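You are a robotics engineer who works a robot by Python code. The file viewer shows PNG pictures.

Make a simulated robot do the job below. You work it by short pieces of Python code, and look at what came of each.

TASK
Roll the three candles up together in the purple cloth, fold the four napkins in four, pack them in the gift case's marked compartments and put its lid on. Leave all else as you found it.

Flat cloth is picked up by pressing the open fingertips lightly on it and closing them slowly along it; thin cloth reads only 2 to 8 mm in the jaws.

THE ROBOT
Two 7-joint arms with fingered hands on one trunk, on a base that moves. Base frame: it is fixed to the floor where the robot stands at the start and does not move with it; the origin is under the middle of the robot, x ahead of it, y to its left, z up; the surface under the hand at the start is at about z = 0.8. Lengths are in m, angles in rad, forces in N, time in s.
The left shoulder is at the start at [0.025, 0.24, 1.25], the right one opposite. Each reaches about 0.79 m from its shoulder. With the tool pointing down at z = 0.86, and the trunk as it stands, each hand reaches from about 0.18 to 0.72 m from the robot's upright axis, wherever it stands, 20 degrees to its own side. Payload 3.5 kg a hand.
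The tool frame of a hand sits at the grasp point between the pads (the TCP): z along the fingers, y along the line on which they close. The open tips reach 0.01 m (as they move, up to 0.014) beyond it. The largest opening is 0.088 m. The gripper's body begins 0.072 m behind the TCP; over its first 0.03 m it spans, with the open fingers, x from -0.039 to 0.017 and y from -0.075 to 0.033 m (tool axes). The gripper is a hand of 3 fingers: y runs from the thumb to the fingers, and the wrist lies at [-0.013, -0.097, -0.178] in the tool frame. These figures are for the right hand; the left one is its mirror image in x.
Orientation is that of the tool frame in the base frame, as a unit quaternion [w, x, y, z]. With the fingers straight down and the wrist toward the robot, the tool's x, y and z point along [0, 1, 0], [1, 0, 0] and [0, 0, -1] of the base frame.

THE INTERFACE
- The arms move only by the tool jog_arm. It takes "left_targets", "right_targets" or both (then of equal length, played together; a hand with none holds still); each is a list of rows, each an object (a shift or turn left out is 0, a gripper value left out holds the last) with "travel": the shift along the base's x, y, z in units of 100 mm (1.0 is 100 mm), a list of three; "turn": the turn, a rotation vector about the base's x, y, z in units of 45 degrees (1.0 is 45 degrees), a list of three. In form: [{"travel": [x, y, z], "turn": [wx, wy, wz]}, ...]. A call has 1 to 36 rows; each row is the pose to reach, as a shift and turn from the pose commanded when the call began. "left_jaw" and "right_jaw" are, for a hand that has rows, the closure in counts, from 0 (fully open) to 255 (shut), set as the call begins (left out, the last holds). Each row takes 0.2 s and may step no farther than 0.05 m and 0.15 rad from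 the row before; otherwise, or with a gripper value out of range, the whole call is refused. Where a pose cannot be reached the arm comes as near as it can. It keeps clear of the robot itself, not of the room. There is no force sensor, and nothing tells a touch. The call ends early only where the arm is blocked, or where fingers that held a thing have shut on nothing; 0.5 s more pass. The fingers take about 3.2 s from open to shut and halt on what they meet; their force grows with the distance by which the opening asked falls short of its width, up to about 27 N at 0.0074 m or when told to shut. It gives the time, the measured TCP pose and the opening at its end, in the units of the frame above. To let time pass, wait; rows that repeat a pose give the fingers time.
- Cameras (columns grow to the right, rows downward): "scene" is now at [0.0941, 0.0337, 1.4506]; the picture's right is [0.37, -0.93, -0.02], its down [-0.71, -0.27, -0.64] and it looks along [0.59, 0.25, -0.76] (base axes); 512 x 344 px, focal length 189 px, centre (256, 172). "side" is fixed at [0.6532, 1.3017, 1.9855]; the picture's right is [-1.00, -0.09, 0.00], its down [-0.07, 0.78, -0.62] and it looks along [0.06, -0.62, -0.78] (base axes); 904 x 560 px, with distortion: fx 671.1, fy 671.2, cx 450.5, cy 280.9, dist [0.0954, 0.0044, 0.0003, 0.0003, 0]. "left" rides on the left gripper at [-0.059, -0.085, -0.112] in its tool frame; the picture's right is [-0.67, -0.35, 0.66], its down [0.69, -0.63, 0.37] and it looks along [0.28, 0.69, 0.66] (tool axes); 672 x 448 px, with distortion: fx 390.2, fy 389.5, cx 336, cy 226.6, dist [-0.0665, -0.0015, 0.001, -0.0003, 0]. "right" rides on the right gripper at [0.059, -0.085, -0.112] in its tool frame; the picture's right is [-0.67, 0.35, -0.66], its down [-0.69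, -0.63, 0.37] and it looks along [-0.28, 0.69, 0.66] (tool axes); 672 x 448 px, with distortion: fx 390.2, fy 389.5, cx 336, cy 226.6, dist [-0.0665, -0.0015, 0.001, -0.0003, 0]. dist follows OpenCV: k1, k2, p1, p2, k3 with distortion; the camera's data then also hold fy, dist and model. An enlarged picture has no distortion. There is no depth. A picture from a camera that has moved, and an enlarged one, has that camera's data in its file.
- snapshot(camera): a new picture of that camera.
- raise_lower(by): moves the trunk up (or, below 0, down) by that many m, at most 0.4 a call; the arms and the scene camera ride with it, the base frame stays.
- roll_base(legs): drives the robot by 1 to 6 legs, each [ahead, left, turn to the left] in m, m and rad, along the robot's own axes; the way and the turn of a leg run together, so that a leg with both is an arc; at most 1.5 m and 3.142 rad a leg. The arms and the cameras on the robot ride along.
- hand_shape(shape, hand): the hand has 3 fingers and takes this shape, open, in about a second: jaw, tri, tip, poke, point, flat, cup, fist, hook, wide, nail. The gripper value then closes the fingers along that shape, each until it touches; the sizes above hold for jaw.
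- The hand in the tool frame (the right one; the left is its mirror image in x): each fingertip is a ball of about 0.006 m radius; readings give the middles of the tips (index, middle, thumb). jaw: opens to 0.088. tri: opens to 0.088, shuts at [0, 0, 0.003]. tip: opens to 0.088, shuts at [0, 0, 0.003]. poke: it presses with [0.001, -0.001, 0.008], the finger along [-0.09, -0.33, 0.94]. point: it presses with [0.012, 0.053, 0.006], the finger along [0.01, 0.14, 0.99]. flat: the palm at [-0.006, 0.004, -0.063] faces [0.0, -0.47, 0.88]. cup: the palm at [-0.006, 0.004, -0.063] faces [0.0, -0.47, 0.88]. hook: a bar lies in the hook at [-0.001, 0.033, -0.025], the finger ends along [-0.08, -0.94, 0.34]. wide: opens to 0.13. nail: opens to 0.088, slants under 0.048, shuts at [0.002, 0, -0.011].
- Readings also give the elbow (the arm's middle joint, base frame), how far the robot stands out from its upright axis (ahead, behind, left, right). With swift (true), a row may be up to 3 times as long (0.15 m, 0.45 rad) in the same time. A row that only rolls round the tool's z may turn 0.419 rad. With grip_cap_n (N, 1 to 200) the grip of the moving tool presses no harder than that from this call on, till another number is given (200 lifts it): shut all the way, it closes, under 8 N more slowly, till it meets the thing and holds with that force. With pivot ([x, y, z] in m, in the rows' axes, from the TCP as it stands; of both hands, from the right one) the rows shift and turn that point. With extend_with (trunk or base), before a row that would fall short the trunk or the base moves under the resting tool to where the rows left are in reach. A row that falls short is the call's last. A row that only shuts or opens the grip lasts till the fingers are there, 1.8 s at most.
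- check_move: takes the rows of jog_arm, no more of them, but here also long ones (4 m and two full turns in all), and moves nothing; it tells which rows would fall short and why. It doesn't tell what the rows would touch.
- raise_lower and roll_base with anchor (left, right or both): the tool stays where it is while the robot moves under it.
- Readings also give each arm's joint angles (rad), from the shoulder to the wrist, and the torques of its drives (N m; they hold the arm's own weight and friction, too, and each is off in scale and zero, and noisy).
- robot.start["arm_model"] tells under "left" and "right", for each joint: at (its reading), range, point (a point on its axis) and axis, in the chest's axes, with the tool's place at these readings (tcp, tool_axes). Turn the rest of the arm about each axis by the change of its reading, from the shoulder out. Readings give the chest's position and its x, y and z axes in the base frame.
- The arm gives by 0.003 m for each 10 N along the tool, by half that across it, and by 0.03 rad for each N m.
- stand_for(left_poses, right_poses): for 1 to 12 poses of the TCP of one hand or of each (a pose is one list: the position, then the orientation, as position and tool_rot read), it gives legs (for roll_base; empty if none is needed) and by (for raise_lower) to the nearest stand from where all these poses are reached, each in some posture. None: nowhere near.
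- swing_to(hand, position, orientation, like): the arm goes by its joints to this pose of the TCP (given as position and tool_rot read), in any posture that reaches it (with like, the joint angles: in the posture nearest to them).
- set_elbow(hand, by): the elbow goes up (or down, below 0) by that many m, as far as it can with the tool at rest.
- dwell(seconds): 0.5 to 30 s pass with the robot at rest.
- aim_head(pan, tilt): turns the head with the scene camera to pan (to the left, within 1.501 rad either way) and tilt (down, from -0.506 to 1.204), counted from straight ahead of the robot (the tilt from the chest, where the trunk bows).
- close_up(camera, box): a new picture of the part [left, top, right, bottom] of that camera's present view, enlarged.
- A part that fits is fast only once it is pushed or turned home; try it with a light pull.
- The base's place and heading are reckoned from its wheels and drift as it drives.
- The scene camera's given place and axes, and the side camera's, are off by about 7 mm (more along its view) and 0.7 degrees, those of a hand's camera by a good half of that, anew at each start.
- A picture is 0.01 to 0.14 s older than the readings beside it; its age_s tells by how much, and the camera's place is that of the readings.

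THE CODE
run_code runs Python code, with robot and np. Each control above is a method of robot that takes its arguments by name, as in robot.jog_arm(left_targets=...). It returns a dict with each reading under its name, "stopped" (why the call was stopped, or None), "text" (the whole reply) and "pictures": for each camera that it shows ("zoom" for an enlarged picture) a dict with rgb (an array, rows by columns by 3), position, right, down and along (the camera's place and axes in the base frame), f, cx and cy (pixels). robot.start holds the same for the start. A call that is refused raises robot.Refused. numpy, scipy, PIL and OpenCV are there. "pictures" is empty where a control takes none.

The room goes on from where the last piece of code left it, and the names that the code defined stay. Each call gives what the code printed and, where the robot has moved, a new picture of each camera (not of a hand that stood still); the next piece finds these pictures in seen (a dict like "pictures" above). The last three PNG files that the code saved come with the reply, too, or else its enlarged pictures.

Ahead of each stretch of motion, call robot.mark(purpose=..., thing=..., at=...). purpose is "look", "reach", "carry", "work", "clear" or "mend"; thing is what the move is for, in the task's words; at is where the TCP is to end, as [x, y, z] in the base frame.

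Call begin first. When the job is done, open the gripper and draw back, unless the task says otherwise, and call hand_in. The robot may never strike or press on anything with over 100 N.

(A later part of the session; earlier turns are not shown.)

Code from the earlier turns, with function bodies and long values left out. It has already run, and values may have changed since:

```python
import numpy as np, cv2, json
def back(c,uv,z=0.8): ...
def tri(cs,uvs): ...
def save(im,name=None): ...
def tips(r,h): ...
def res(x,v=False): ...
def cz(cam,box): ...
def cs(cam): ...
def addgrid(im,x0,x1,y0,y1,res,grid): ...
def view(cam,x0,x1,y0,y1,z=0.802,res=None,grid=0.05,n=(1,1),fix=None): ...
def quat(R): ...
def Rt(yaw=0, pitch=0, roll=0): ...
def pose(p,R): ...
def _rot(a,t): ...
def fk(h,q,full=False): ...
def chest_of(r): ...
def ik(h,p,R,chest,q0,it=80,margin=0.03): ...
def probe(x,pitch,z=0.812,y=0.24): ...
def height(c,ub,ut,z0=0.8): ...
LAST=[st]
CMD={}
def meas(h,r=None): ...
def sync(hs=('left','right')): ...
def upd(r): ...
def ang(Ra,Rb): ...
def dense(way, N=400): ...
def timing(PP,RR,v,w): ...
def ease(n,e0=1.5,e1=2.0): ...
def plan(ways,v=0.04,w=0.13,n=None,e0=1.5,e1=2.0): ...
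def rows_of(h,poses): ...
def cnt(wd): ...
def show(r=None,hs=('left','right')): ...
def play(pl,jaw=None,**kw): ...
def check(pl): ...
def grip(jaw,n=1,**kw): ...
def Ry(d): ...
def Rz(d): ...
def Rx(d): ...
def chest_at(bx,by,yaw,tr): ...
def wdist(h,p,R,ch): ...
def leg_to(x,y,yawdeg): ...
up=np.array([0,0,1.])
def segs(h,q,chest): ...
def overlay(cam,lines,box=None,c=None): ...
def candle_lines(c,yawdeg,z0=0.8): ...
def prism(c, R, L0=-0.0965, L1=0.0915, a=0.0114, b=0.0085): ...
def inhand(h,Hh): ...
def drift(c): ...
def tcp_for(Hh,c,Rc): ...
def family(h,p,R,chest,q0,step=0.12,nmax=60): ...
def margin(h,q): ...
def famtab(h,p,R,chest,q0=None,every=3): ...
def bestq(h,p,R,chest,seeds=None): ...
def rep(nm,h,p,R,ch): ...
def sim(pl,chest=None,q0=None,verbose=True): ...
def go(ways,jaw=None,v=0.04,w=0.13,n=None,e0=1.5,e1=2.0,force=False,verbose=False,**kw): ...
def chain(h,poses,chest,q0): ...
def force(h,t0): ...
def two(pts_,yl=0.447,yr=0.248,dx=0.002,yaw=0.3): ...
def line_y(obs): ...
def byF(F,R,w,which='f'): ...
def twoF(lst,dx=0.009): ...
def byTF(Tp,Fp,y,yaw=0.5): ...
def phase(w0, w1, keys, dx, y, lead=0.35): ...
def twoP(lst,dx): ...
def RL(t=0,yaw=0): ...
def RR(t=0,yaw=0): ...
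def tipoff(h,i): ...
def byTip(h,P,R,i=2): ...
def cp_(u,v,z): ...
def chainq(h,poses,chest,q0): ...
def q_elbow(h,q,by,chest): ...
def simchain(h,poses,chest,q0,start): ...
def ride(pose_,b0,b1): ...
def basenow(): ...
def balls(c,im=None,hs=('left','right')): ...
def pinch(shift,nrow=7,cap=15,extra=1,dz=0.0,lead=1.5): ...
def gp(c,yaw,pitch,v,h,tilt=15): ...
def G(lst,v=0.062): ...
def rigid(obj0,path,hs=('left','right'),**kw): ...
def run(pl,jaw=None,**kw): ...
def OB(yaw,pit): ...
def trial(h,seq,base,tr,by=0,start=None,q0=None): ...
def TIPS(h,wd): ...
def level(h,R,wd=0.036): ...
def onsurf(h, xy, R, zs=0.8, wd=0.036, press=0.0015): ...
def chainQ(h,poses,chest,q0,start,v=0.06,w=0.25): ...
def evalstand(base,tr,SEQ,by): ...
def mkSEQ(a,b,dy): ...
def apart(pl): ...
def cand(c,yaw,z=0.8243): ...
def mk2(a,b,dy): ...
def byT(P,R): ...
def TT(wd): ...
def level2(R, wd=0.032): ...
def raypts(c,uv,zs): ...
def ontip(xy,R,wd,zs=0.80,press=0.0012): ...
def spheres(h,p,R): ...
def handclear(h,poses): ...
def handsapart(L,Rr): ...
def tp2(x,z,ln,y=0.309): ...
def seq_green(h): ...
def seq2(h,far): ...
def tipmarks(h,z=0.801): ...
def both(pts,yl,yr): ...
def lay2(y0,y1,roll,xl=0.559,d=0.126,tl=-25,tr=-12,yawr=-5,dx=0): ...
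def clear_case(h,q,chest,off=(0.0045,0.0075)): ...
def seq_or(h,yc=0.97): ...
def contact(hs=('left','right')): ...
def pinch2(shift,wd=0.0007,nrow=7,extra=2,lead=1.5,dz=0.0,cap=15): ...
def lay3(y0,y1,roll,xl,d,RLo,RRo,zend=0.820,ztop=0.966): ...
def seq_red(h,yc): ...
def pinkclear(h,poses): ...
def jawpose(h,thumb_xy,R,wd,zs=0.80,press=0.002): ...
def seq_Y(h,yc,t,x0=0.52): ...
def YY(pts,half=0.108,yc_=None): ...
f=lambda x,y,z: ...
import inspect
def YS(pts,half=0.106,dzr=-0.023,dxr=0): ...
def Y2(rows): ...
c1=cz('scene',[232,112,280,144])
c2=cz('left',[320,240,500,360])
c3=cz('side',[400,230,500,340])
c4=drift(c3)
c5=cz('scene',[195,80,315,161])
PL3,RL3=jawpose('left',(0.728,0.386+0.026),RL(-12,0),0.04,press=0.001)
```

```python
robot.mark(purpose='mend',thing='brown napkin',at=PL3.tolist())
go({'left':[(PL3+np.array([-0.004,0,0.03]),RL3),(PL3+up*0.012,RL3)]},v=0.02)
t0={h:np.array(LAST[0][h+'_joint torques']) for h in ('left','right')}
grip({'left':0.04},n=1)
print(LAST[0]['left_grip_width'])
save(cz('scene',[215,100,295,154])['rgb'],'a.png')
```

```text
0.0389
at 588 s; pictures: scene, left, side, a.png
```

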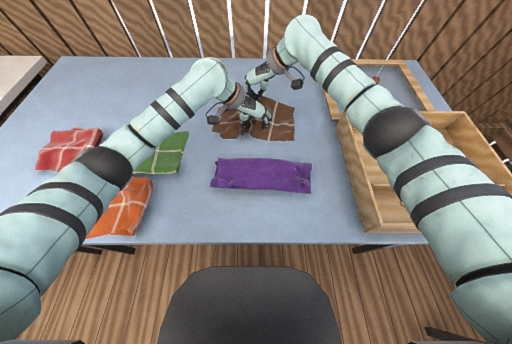

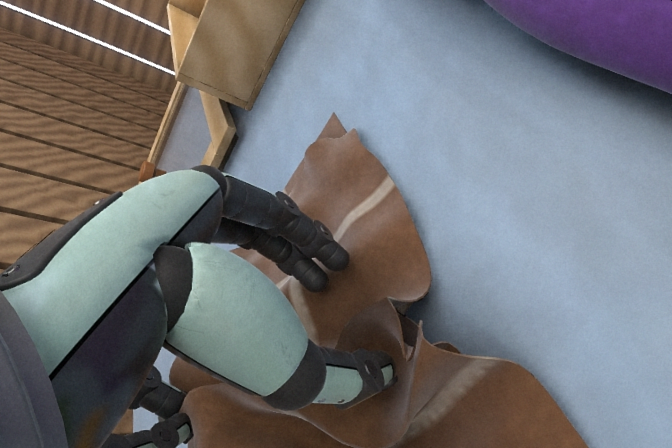

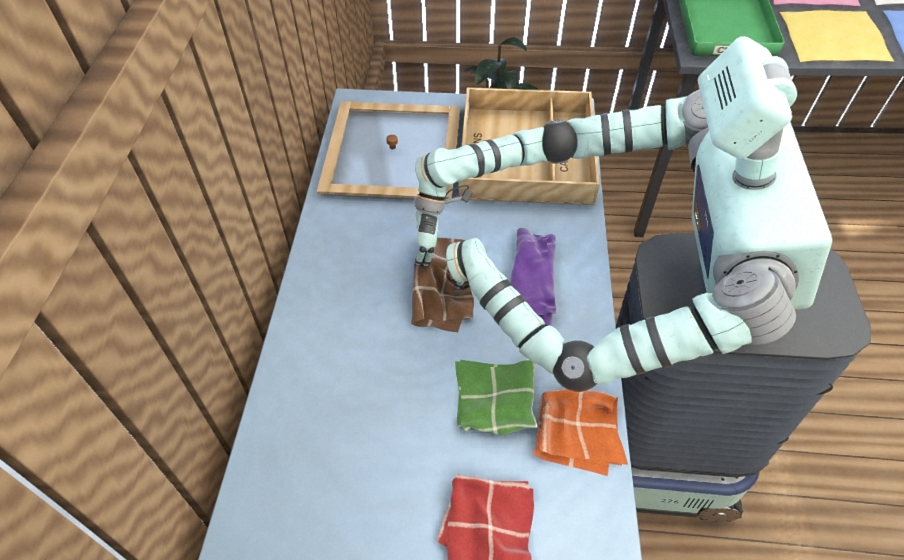

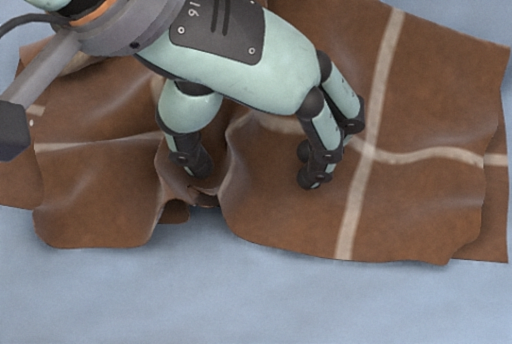

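```python
c1=cz('scene',[228,115,276,147]); save(c1['rgb'],'a.png')
c2=cz('left',[290,250,530,410]); save(c2['rgb'],'b.png')
c3=cs('right'); save(c3['rgb'],'c.png')
print(tips(LAST[0],'left').round(4))
```

```text
[[0.7232 0.3608 0.8161]
 [0.7384 0.3604 0.8212]
 [0.7281 0.4129 0.8175]]
at 588 s; pictures: a.png, b.png, c.png
```

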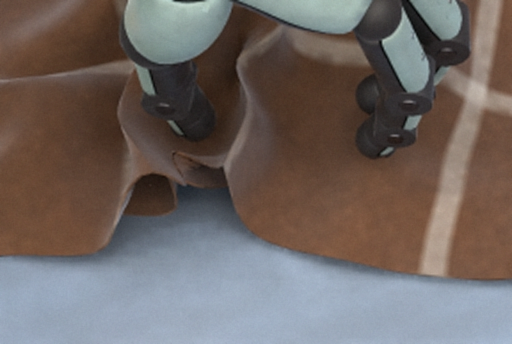

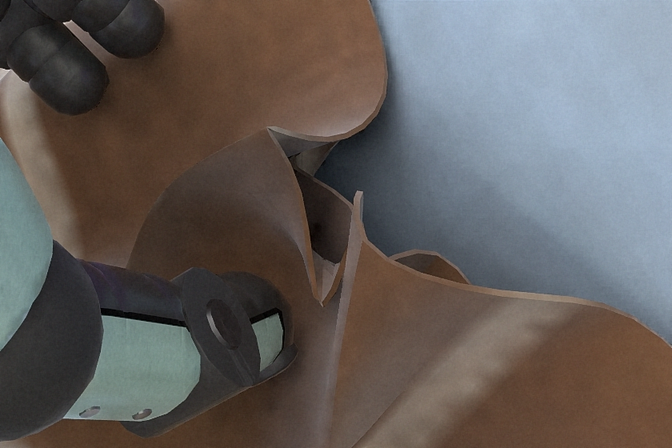

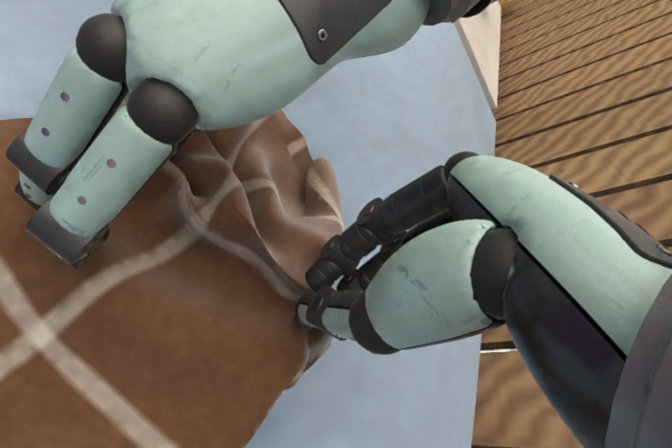

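```python
print('V',tri([c1,c2],[(176,153),(322,303)]))
print('R1 end',tri([c1,c2],[(225,160),(268,128)]))
print('R2 end',tri([c1,c2],[(140,178),(359,192)]))
print('inner a',tri([c1,c2],[(224,186),(297,168)]))
print('inner b',tri([c1,c2],[(182,184),(352,205)]))
print('inner foot',tri([c1,c2],[(172,212),(430,251)]))
print(back(c2,(338,143),0.802))
```

```text
V (array([0.7183, 0.4173, 0.8155]), [0.00026985250497422525, 0.0002698525049743365])
R1 end (array([0.7051, 0.4024, 0.8272]), [0.000766543648748373, 0.000766543648748402])
R2 end (array([0.6911, 0.4247, 0.8372]), [0.0009202788735467225, 0.0009202788735470824])
inner a (array([0.7094, 0.4025, 0.815 ]), [0.001770301137065984, 0.0017703011370658543])
inner b (array([0.7035, 0.4145, 0.8203]), [0.00044510934842549794, 0.00044510934842573565])
inner foot (array([0.706 , 0.4179, 0.8054]), [0.0007668532928896293, 0.0007668532928896915])
[[0.7117 0.3948 0.802 ]]
at 588 s; pictures: none, as the robot has not moved
```

```python
PL4=PL3+np.array([0.001,0.022,0])
print(handsapart([(PL4,RL3)],[CMD['right']]))
go({'left':[(PL4+np.array([0,-0.008,0.016]),RL3),(PL4+up*0.01,RL3),(PL4,RL3)]},v=0.012)
print(contact(('left',)))
c1=cz('scene',[222,115,270,147]); save(c1['rgb'],'a.png')
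c2=cz('left',[290,220,530,380]); save(c2['rgb'],'b.png')
```

```text
[0.034]
left [-3.8  3.7  6.4] [[0.7234, 0.3825, 0.8066], [0.7295, 0.4346, 0.8085]] [-0.0002  0.0001  0.0014] 0.0392
False
at 590 s; pictures: scene, left, side, a.png, b.png
```

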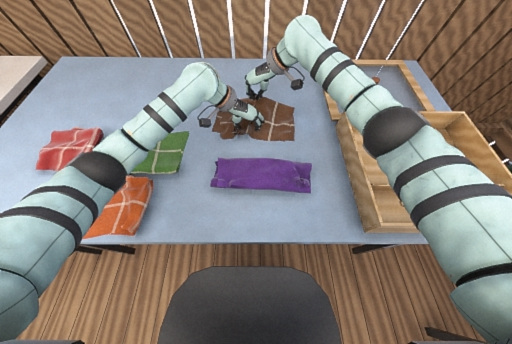

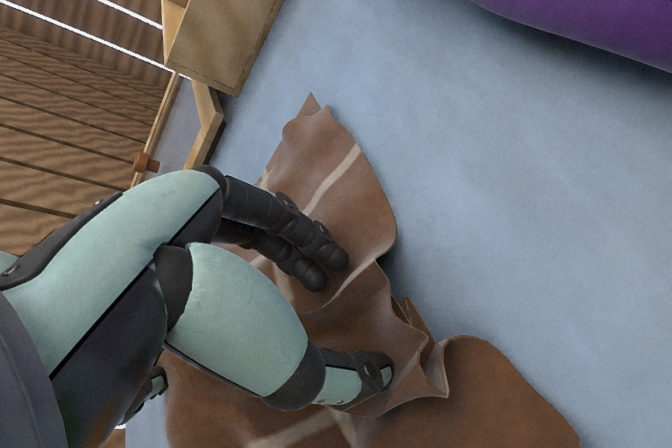

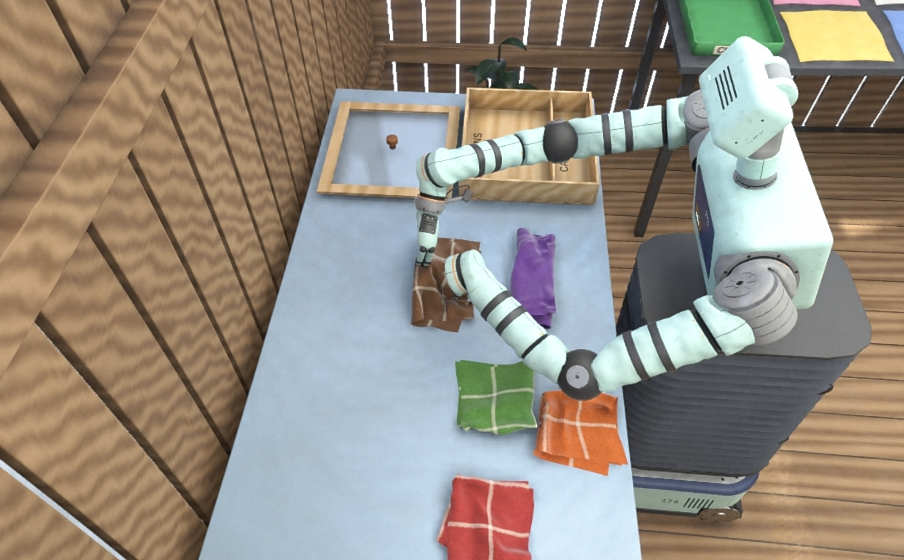

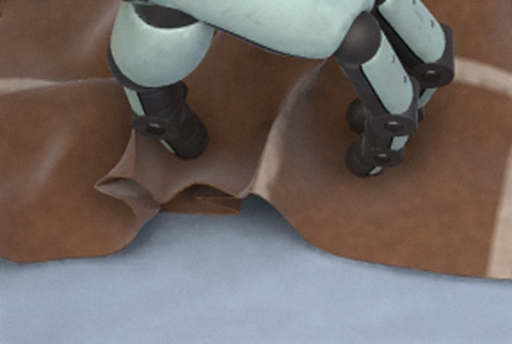

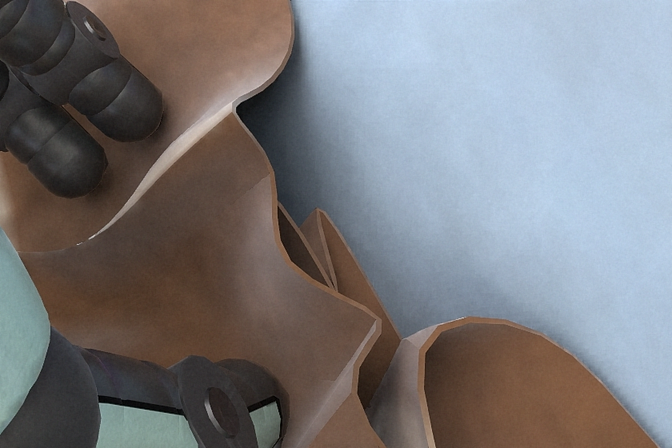

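```python
pinch2({'left':np.array([0,0,0.0])},wd=0.0,nrow=8,extra=2,cap=6,dz=0.001)
go({'left':[(np.array([0.714,0.392,0.855]),RL3)]},v=0.02)
for h in ('left','right'): print(LAST[0][h+'_grip_width'],LAST[0][h+'_fingertips'])
c1=cz('scene',[215,100,295,154]); save(c1['rgb'],'a.png')
c2=cz('left',[290,220,530,380]); save(c2['rgb'],'b.png')
```

```text
left 0.0 [[-0.0057, 0.0018, 0.0037], [0.009, 0.0026, 0.0035], [0.0009, -0.0109, 0.0029]]
0.0 [[-0.0054, 0.0014, 0.0028], [0.009, 0.0026, 0.0035], [0.0009, -0.0109, 0.0029]]
0.0 [[0.0056, 0.0073, 0.0015], [-0.0084, 0.0003, 0.0045], [0.002, -0.0052, 0.0026]]
at 595 s; pictures: scene, left, side, a.png, b.png
```

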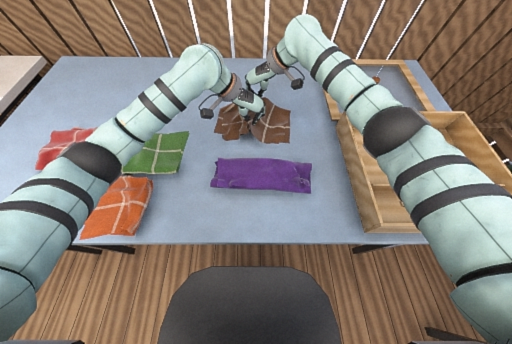

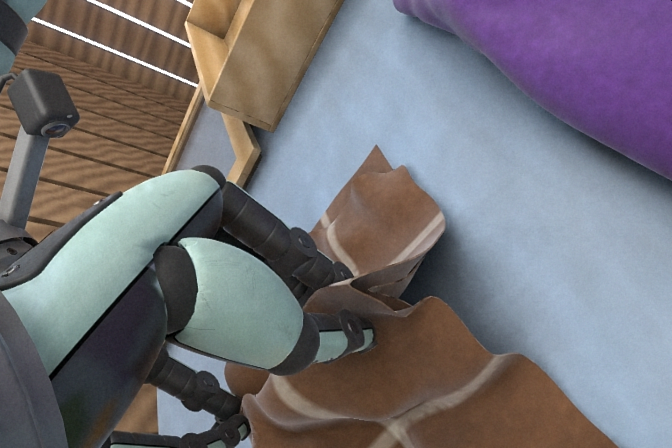

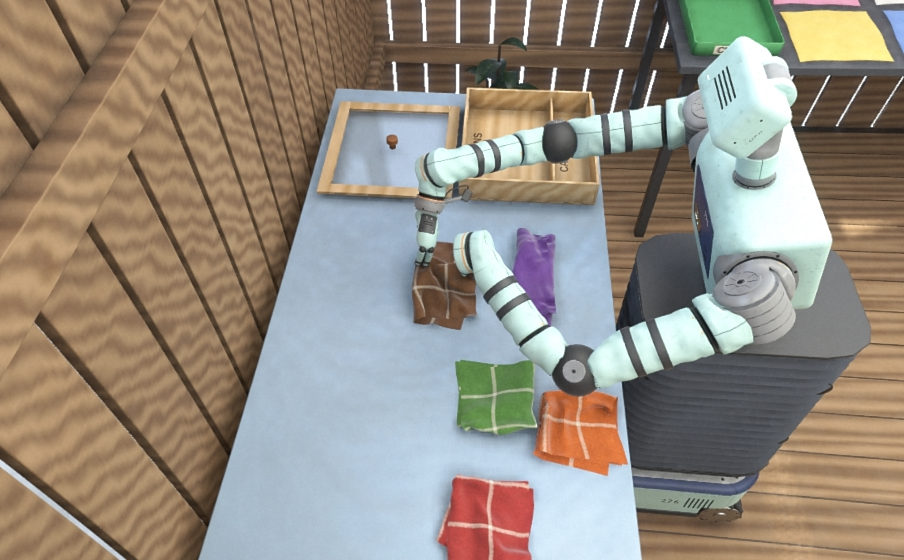

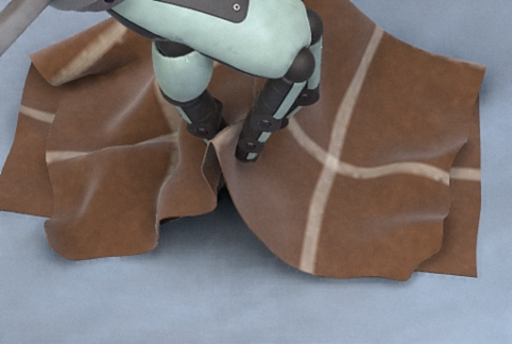

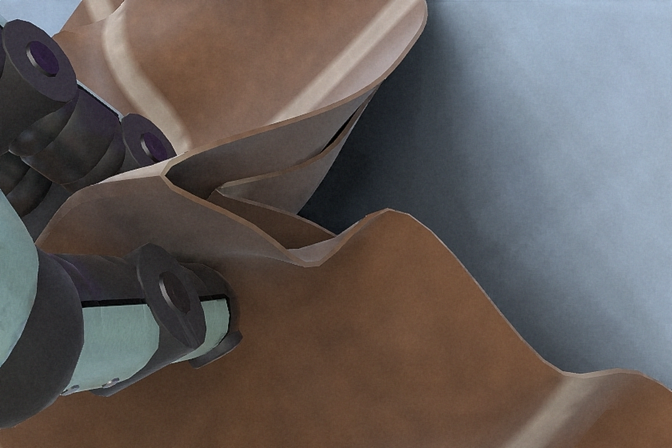

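```python
d=0.094; xl=0.668
RRp=CMD['right'][1]
W={'left':[(np.array([0.695,0.385,0.915]),RL3),(np.array([0.675,0.36,0.972]),RL3),(np.array([xl,0.28,0.985]),RL3)],'right':[(np.array([0.695+d,0.383,0.915]),RRp),(np.array([0.675+d,0.36,0.972]),RRp),(np.array([xl+d,0.28,0.985]),RRp)]}
robot.mark(purpose='work',thing='brown napkin',at=W['left'][-1][0].tolist())
go(W,v=0.025,verbose=True)
for h in ('left','right'): print(LAST[0][h+'_grip_width'],LAST[0][h+'_fingertips'])
c1=cz('scene',[240,50,360,145]); save(c1['rgb'],'a.png')
c4=drift(cz('side',[410,170,540,290])); save(c4['rgb'],'c.png')
```

```text
left OK rows 11 worst 0.0001 q [ 1.54  0.36 -0.74  1.44  1.78 -1.6   0.06] elbow [0.529 0.616 1.042] arm to case/table [0.388 0.16 ] limit 2 0.76 step 0.07
right OK rows 11 worst 0.0001 q [ 1.44  0.77 -0.65  1.28  2.13 -1.68 -0.4 ] elbow [0.515 0.032 1.054] arm to case/table [0.155 0.221] limit 5 0.73 step 0.1
arms apart 0.092
0.0 [[-0.0054, 0.0014, 0.0028], [0.009, 0.0026, 0.0035], [0.0009, -0.0109, 0.0029]]
0.0 [[0.0056, 0.0073, 0.0015], [-0.0084, 0.0003, 0.0045], [0.002, -0.0052, 0.0026]]
at 598 s; pictures: scene, right, left, side, a.png, c.png
```

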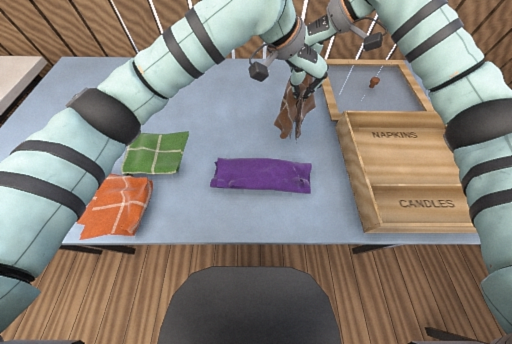

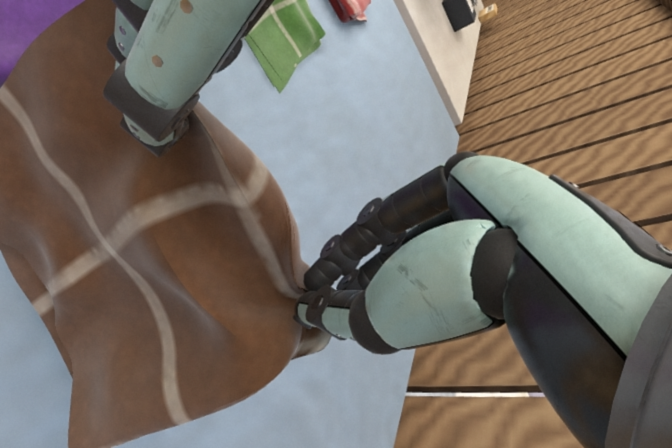

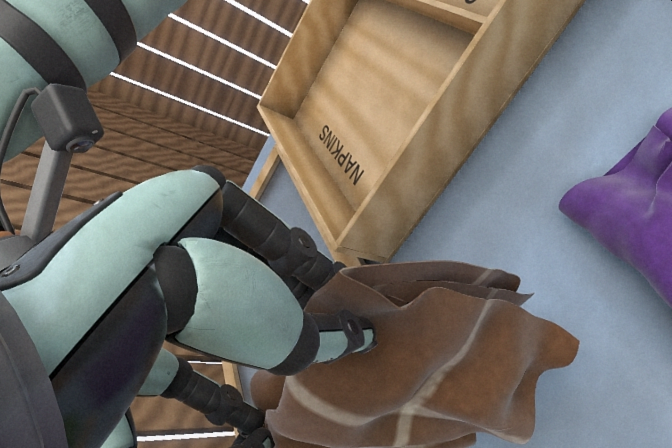

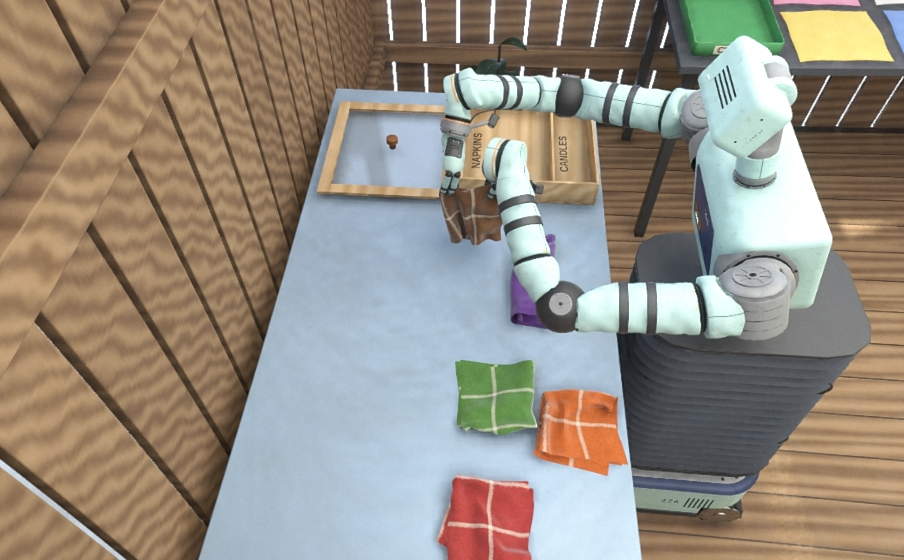

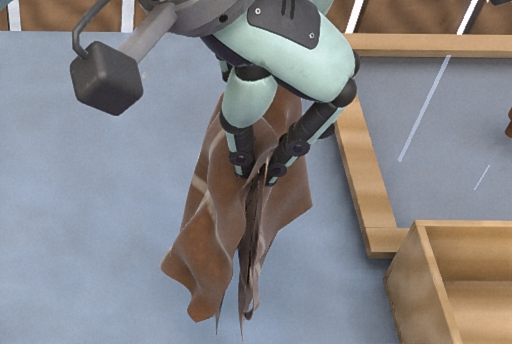

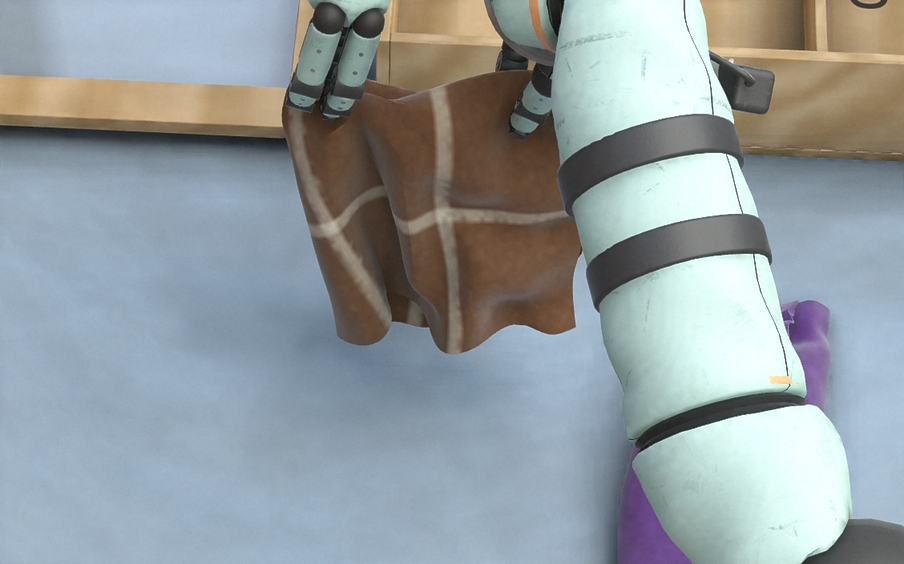

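```python
c2=cs('left'); c3=cs('right')
print('wave',tri([c1,c4],[(163,268),(455,352)]))
print('D',tri([c1,c4],[(197,321),(574,328)]), tri([c1,c2],[(197,321),(578,345)]))
print('inner L',tri([c1,c2],[(217,333),(532,295)]))
print('inner R',tri([c1,c2],[(241,338),(532,295)]), tri([c1,c2],[(250,318),(520,283)]))
print('far right',tri([c1,c3],[(311,207),(70,447)]))
save(cz('left',[400,230,640,448])['rgb'],'b.png'); save(cz('scene',[268,100,322,145])['rgb'],'a.png')
```

```text
wave (array([0.6952, 0.3302, 0.8657]), [0.0012903677737298354, 0.0012903677737296103])
D (array([0.641 , 0.308 , 0.8662]), [0.003502050685466914, 0.003502050685467031]) (array([0.6435, 0.3083, 0.8661]), [0.0028556430697743843, 0.002855643069774381])
inner L (array([0.6403, 0.2839, 0.8644]), [0.007578947635367481, 0.007578947635367487])
inner R (array([0.6498, 0.2669, 0.8409]), [0.0005844198733099911, 0.0005844198733098809]) (array([0.6423, 0.2688, 0.8727]), [0.0012472148160684023, 0.0012472148160683372])
far right (array([0.7599, 0.2073, 0.8729]), [0.00035520380603936547, 0.0003552038060394462])
at 599 s; pictures: b.png, a.png
```

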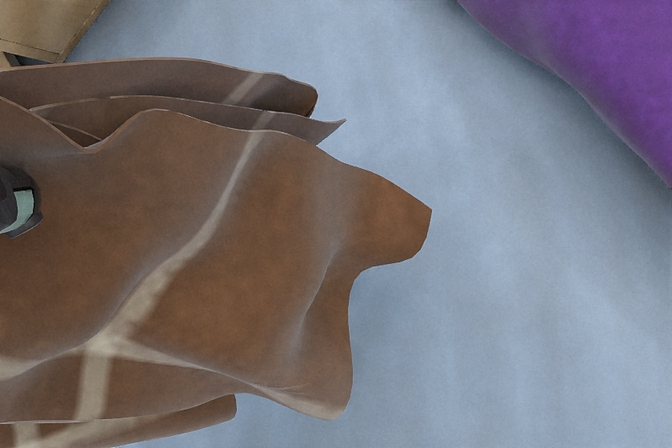

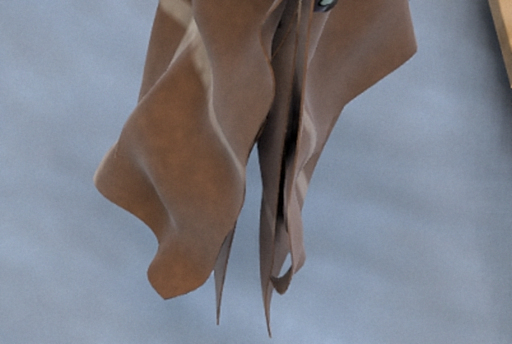

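```python
d=0.097
pts=[(0.255,0.962,0),(0.275,0.928,0),(0.325,0.906,3),(0.378,0.874,6),(0.418,0.842,9),(0.44,0.821,12)]
W={h:[(np.array([x,y,z]),Rx(-r)@R_) for y,z,r in pts] for h,x,R_ in (('left',xl,RL3),('right',xl+d,RRp))}
pl=plan(W,0.022,0.13); sim(pl,verbose=True); print(check(pl)[:30],handsapart(pl['left'],pl['right']).min())
```

```text
left OK rows 15 worst 0.0001 q [ 0.88  0.63 -0.54  1.67  1.78 -1.32 -0.53] elbow [0.427 0.751 0.905] arm to case/table [0.344 0.105] limit 2 0.7 step 0.08
right OK rows 15 worst 0.0001 q [ 1.48  0.23 -0.87  0.83  1.66 -1.41 -0.49] elbow [0.524 0.19  1.008] arm to case/table [0.14  0.206] limit 2 0.63 step 0.08
arms apart 0.095
every row is in reach
left fin 0.033
at 599 s; pictures: scene, side
```

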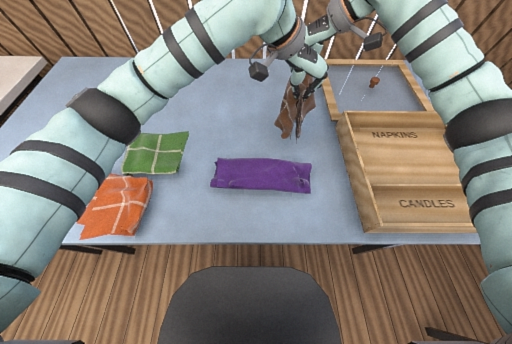

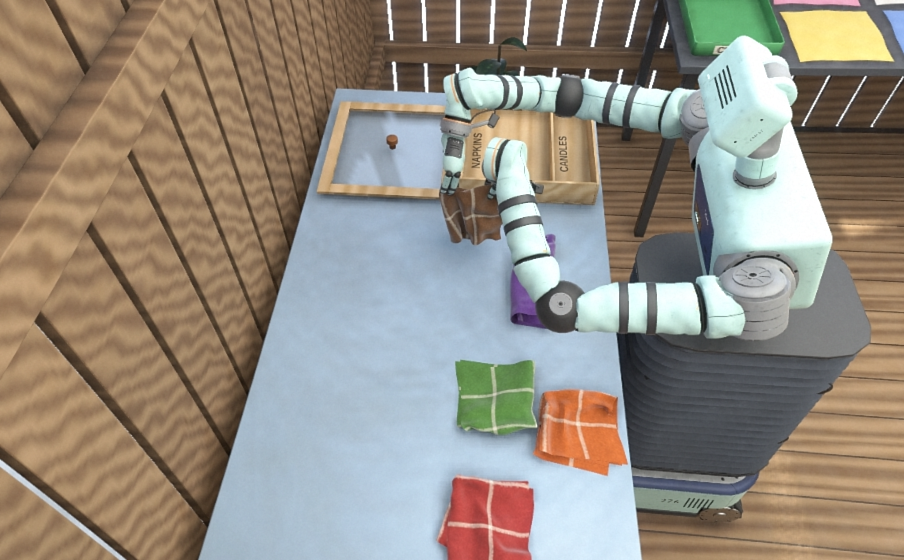

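```python
robot.mark(purpose='work',thing='brown napkin',at=W['left'][-1][0].tolist())
go(W,v=0.022)
for h in ('left','right'): print(LAST[0][h+'_grip_width'],LAST[0][h+'_fingertips'])
save(view('scene',0.58,0.85,0.2,0.52,z=0.803,res=0.0004),'a.png')
c4=drift(cz('side',[410,220,540,330])); save(c4['rgb'],'c.png')
```

```text
0.0 [[-0.0054, 0.0014, 0.0028], [0.009, 0.0026, 0.0035], [0.0009, -0.0109, 0.0029]]
0.0 [[0.0056, 0.0073, 0.0015], [-0.0084, 0.0003, 0.0045], [0.002, -0.0052, 0.0026]]
at 603 s; pictures: scene, right, left, side, a.png, c.png
```

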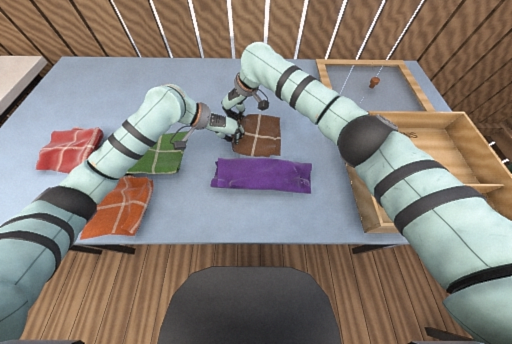

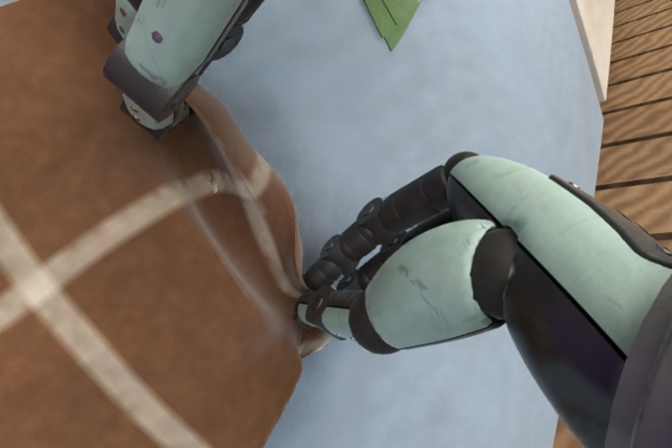

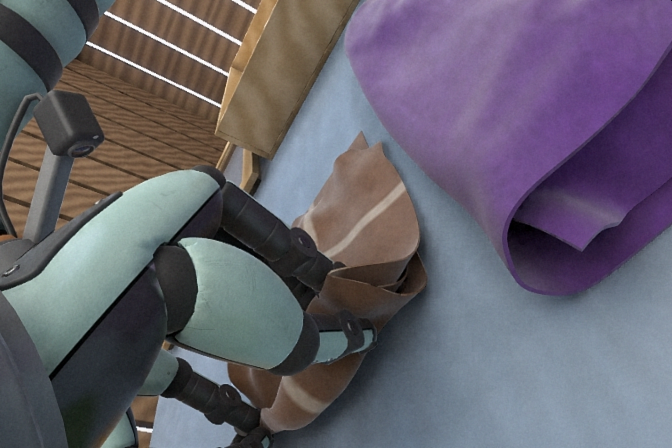

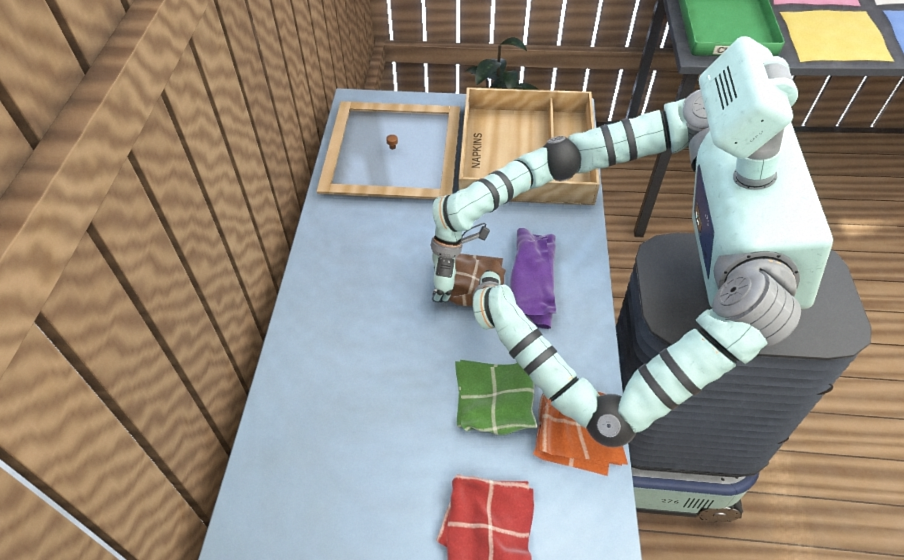

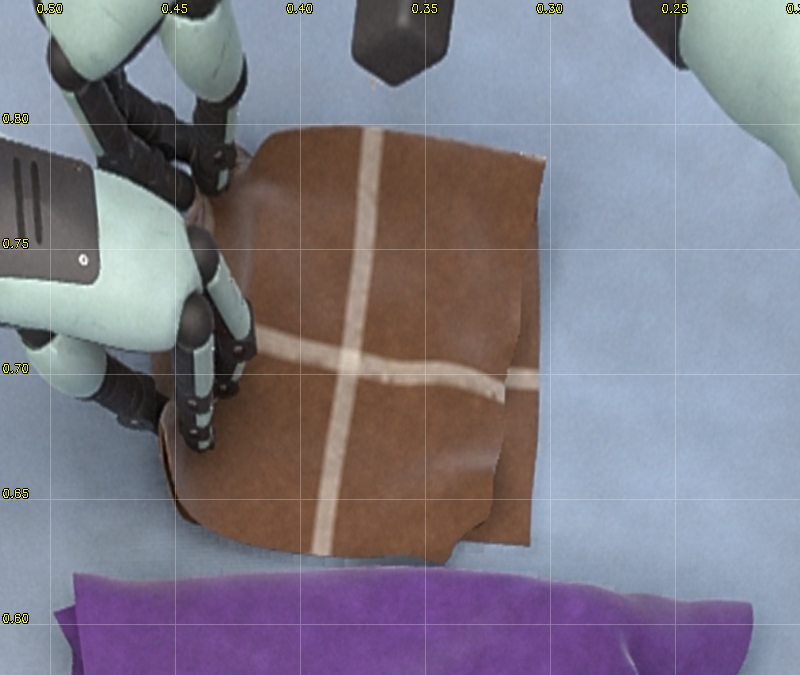

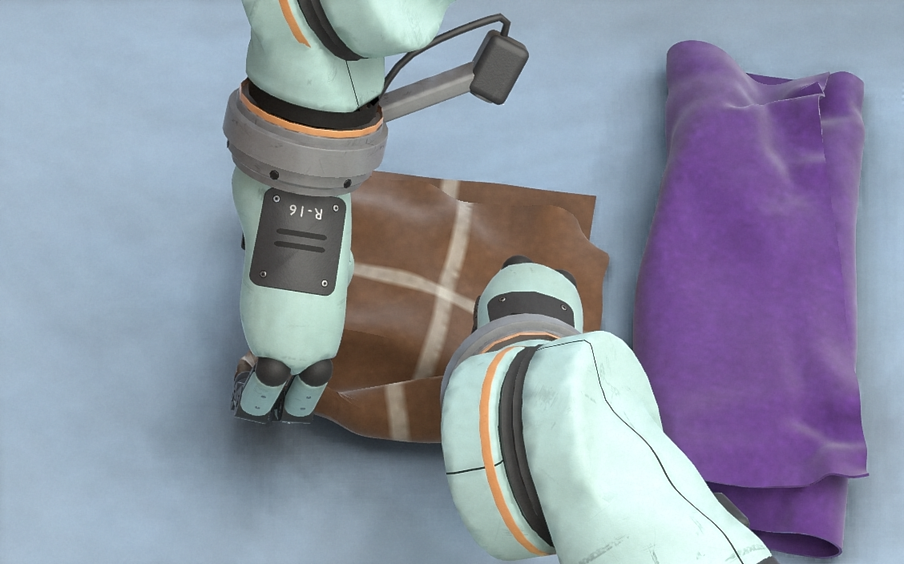

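```python
c=drift(cs('side'))
print('leg foot',back(c,(641,235),0.0),'table corner',back(c,(680,68),0.75),back(c,(680,68),0.8))
print({k:v for k,v in LAST[0].items() if 'stand' in k or 'out' in k or 'reach' in k})
print(LAST[0]['text'][-900:])
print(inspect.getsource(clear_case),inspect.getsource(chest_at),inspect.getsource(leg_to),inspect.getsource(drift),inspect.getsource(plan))
```

```text
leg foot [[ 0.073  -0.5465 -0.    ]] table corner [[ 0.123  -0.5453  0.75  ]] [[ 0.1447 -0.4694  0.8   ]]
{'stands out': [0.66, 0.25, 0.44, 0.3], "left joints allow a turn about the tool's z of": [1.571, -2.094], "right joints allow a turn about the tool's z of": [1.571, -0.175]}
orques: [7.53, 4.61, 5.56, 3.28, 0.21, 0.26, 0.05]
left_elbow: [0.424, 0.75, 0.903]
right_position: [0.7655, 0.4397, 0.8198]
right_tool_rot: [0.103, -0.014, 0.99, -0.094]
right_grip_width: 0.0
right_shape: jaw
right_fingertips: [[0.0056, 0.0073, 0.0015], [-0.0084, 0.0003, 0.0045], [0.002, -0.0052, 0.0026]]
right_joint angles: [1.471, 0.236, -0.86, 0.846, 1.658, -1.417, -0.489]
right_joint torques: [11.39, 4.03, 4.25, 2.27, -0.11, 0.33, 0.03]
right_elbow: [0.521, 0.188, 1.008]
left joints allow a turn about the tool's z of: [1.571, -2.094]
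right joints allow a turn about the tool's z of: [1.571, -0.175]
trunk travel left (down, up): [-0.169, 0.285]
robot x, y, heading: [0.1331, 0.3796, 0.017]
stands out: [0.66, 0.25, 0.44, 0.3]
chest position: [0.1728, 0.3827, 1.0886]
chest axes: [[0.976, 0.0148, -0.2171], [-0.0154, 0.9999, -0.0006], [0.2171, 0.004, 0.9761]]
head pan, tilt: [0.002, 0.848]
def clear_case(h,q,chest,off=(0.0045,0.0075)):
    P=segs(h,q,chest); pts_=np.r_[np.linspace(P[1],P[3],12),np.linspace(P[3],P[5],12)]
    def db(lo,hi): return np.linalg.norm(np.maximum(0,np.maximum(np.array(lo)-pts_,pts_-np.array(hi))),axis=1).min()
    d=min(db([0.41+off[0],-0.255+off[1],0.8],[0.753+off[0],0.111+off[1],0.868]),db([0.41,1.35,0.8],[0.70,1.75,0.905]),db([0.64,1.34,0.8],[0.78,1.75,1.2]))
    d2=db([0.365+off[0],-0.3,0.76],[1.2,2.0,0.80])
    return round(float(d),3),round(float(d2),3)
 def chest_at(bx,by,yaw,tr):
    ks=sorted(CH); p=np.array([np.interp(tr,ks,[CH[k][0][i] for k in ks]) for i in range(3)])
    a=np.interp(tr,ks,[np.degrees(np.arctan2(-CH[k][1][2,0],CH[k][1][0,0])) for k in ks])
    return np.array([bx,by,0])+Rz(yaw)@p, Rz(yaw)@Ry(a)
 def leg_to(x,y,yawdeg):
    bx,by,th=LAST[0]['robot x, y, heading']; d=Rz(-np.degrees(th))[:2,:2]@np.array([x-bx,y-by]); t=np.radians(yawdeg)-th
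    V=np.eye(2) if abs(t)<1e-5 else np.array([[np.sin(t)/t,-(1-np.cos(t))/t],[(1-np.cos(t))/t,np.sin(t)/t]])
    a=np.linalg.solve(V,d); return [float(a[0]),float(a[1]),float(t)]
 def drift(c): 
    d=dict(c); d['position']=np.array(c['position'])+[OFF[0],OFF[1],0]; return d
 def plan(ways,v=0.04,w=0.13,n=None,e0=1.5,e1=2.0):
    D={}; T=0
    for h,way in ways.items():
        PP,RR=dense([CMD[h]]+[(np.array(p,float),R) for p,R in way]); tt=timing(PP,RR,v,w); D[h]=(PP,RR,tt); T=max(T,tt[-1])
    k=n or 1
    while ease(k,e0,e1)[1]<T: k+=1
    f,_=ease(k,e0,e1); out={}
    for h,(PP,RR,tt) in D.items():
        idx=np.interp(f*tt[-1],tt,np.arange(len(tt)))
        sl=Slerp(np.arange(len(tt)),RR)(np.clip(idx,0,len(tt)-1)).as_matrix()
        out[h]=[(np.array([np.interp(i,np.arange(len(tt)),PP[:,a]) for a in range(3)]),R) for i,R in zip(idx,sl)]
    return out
at 603 s; pictures: none, as the robot has not moved
```

```python
def NP(pts,xl,d,RLo,RRo):
    return {h:[(np.array([x,y,z]),Rx(-r)@R_) for y,z,r in pts] for h,x,R_ in (('left',xl,RLo),('right',xl+d,RRo))}
ptsR=[(-0.255,1.03,0),(-0.255,0.985,0),(-0.215,0.965,0),(-0.16,0.915,4),(-0.115,0.865,8),(-0.085,0.826,12)]
ptsL=[(0.137,1.03,0),(0.137,0.985,0),(0.097,0.965,0),(0.042,0.915,-4),(-0.003,0.865,-8),(-0.033,0.826,-12)]
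for nm,pts,bys in (('R',ptsR,(-0.05,-0.10,-0.14)),('L',ptsL,(0.0,0.05))):
  S=NP(pts,0.596,0.097,RL3,RRp)
  print(handclear('left',S['left']),handclear('right',S['right']))
  for by in bys:
    for tr in (-0.10,-0.07,-0.03):
        ch=chest_at(0.133,by,1.0,tr); o=[]
        for h in S:
            st=(CMD[h][0]+np.array([0,by-0.38,tr+0.16]),CMD[h][1]); q,e=ik(h,*st,ch,LAST[0][h+'_joint angles'])
            r=chainQ(h,S[h],ch,q,st); o.append((h,round(float(r['worst']),4),round(float(r['mg']),2),int(r['j']),round(float(r['cl']),3),round(float(r['q6']),2)))
        print(nm,by,tr,o)
```

```text
(np.float64(-0.014), np.float64(0.042)) (np.float64(-0.016), np.float64(0.043))
R -0.05 -0.1 [('left', 0.0002, 0.47, 2, 0.097, 1.07), ('right', 0.0001, 0.59, 2, 0.143, 1.41)]
R -0.05 -0.07 [('left', 0.0002, 0.45, 2, 0.105, 1.01), ('right', 0.0977, 0.03, 4, 0.136, 1.32)]
R -0.05 -0.03 [('left', 0.0002, 0.41, 2, 0.108, 0.94), ('right', 0.0856, 0.03, 4, 0.138, 1.2)]
R -0.1 -0.1 [('left', 0.0002, 0.63, 2, 0.096, 1.11), ('right', 0.0002, 0.58, 2, 0.146, 1.4)]
R -0.1 -0.07 [('left', 0.0002, 0.58, 2, 0.105, 1.06), ('right', 0.0997, 0.03, 4, 0.139, 1.25)]
R -0.1 -0.03 [('left', 0.0001, 0.55, 2, 0.108, 1.0), ('right', 0.0899, 0.03, 4, 0.142, 1.13)]
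R -0.14 -0.1 [('left', 0.0002, 0.69, 4, 0.095, 1.15), ('right', 0.0002, 0.58, 2, 0.149, 1.37)]
R -0.14 -0.07 [('left', 0.0002, 0.71, 2, 0.105, 1.1), ('right', 0.101, 0.03, 4, 0.143, 1.19)]
R -0.14 -0.03 [('left', 0.0001, 0.65, 2, 0.108, 1.05), ('right', 0.0862, 0.03, 4, 0.146, 1.07)]
(np.float64(-0.016), np.float64(0.043)) (np.float64(-0.014), np.float64(0.042))
L 0.0 -0.1 [('left', 0.0001, 0.54, 4, 0.135, 1.37), ('right', 0.0002, 0.53, 2, 0.103, 1.19)]
L 0.0 -0.07 [('left', 0.0001, 0.59, 4, 0.142, 1.36), ('right', 0.0703, 0.03, 4, 0.086, 1.32)]
L 0.0 -0.03 [('left', 0.0001, 0.65, 4, 0.15, 1.34), ('right', 0.0516, 0.03, 4, 0.093, 1.23)]
L 0.05 -0.1 [('left', 0.0001, 0.56, 4, 0.139, 1.36), ('right', 0.0002, 0.54, 2, 0.102, 1.26)]
L 0.05 -0.07 [('left', 0.0002, 0.6, 2, 0.146, 1.36), ('right', 0.0809, 0.03, 4, 0.083, 1.33)]
L 0.05 -0.03 [('left', 0.0002, 0.53, 2, 0.15, 1.29), ('right', 0.0622, 0.03, 4, 0.091, 1.31)]
at 603 s; pictures: none, as the robot has not moved
```

```python
W={h:[(np.array([x,0.415,0.858]),Rx(-7)@R_),(np.array([x,0.375,0.915]),Rx(-2)@R_),(np.array([x-0.008,0.345,0.972]),R_),(np.array([x-0.04,0.325,0.995]),R_)] for h,x,R_ in (('left',xl,RL3),('right',xl+d,RRp))}
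robot.mark(purpose='carry',thing='brown napkin',at=[0.596,-0.085,0.826])
go(W,v=0.028)
r=upd(robot.raise_lower(by=0.06)); sync(); print(r['stopped'])
r=upd(robot.roll_base(legs=[leg_to(0.13,-0.07,1.0)])); sync(); print(r['stopped']); show()
for h in ('left','right'): print(LAST[0][h+'_grip_width'],LAST[0][h+'_fingertips'])
```

```text
None
None
left p [ 0.6231 -0.1277  1.054 ] err mm [0. 0. 0.] ang 0.0 w 0.0 elb [0.493, 0.23, 1.15] q [1.534, 0.593, -0.941, 1.625, 1.908, -1.386, 0.047]
right p [ 0.7193 -0.1282  1.0534] err mm [0. 0. 0.] ang 0.0 w 0.0 elb [0.487, -0.403, 1.129] q [1.407, 0.7, -0.723, 1.33, 2.086, -1.6, -0.325]
t 610.5 base [0.1283, -0.0705, 0.011] chest [0.1433, -0.0705, 1.1531] [0.9903, 0.0126, -0.138] trunk [-0.23, 0.225]
0.0 [[-0.0054, 0.0014, 0.0028], [0.009, 0.0026, 0.0035], [0.0009, -0.0109, 0.0029]]
0.0 [[0.0056, 0.0073, 0.0015], [-0.0084, 0.0003, 0.0045], [0.002, -0.0052, 0.0026]]
at 611 s; pictures: scene, right, left, side
```

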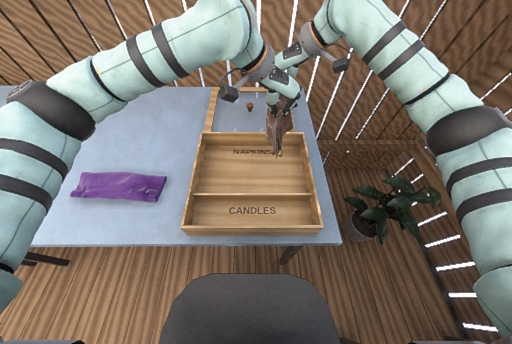

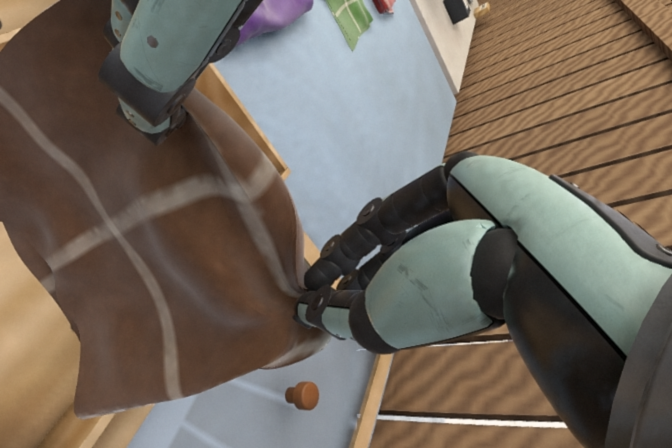

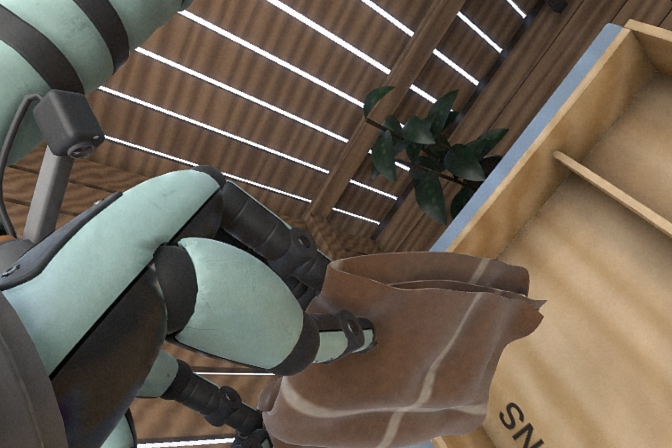

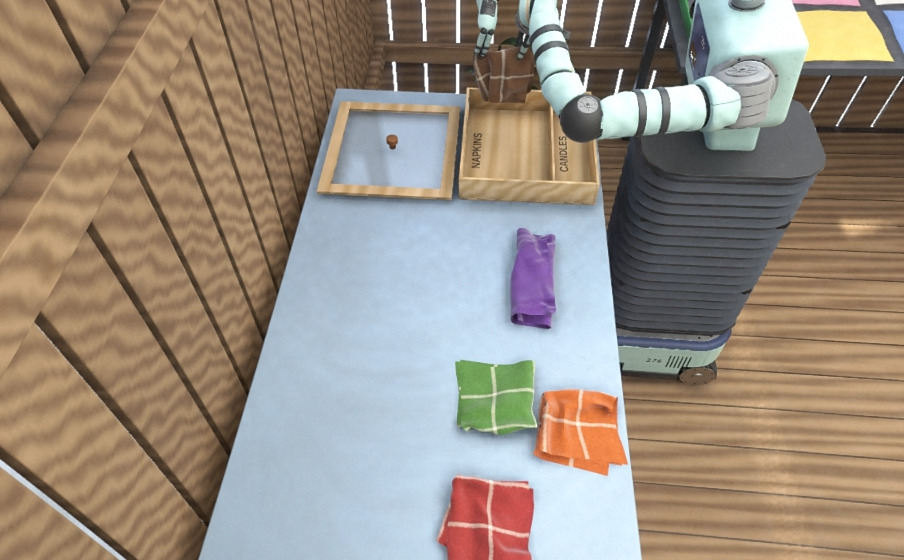

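```python
save(view('scene',0.38,0.80,-0.30,0.17,z=0.868,res=0.0005,grid=0.02),'a.png')
c1=cz('scene',[245,90,325,170]); save(c1['rgb'],'b.png')
c4=drift(cz('side',[455,30,555,110])); save(c4['rgb'],'c.png')
```

```text
at 613 s; pictures: a.png, b.png, c.png
```

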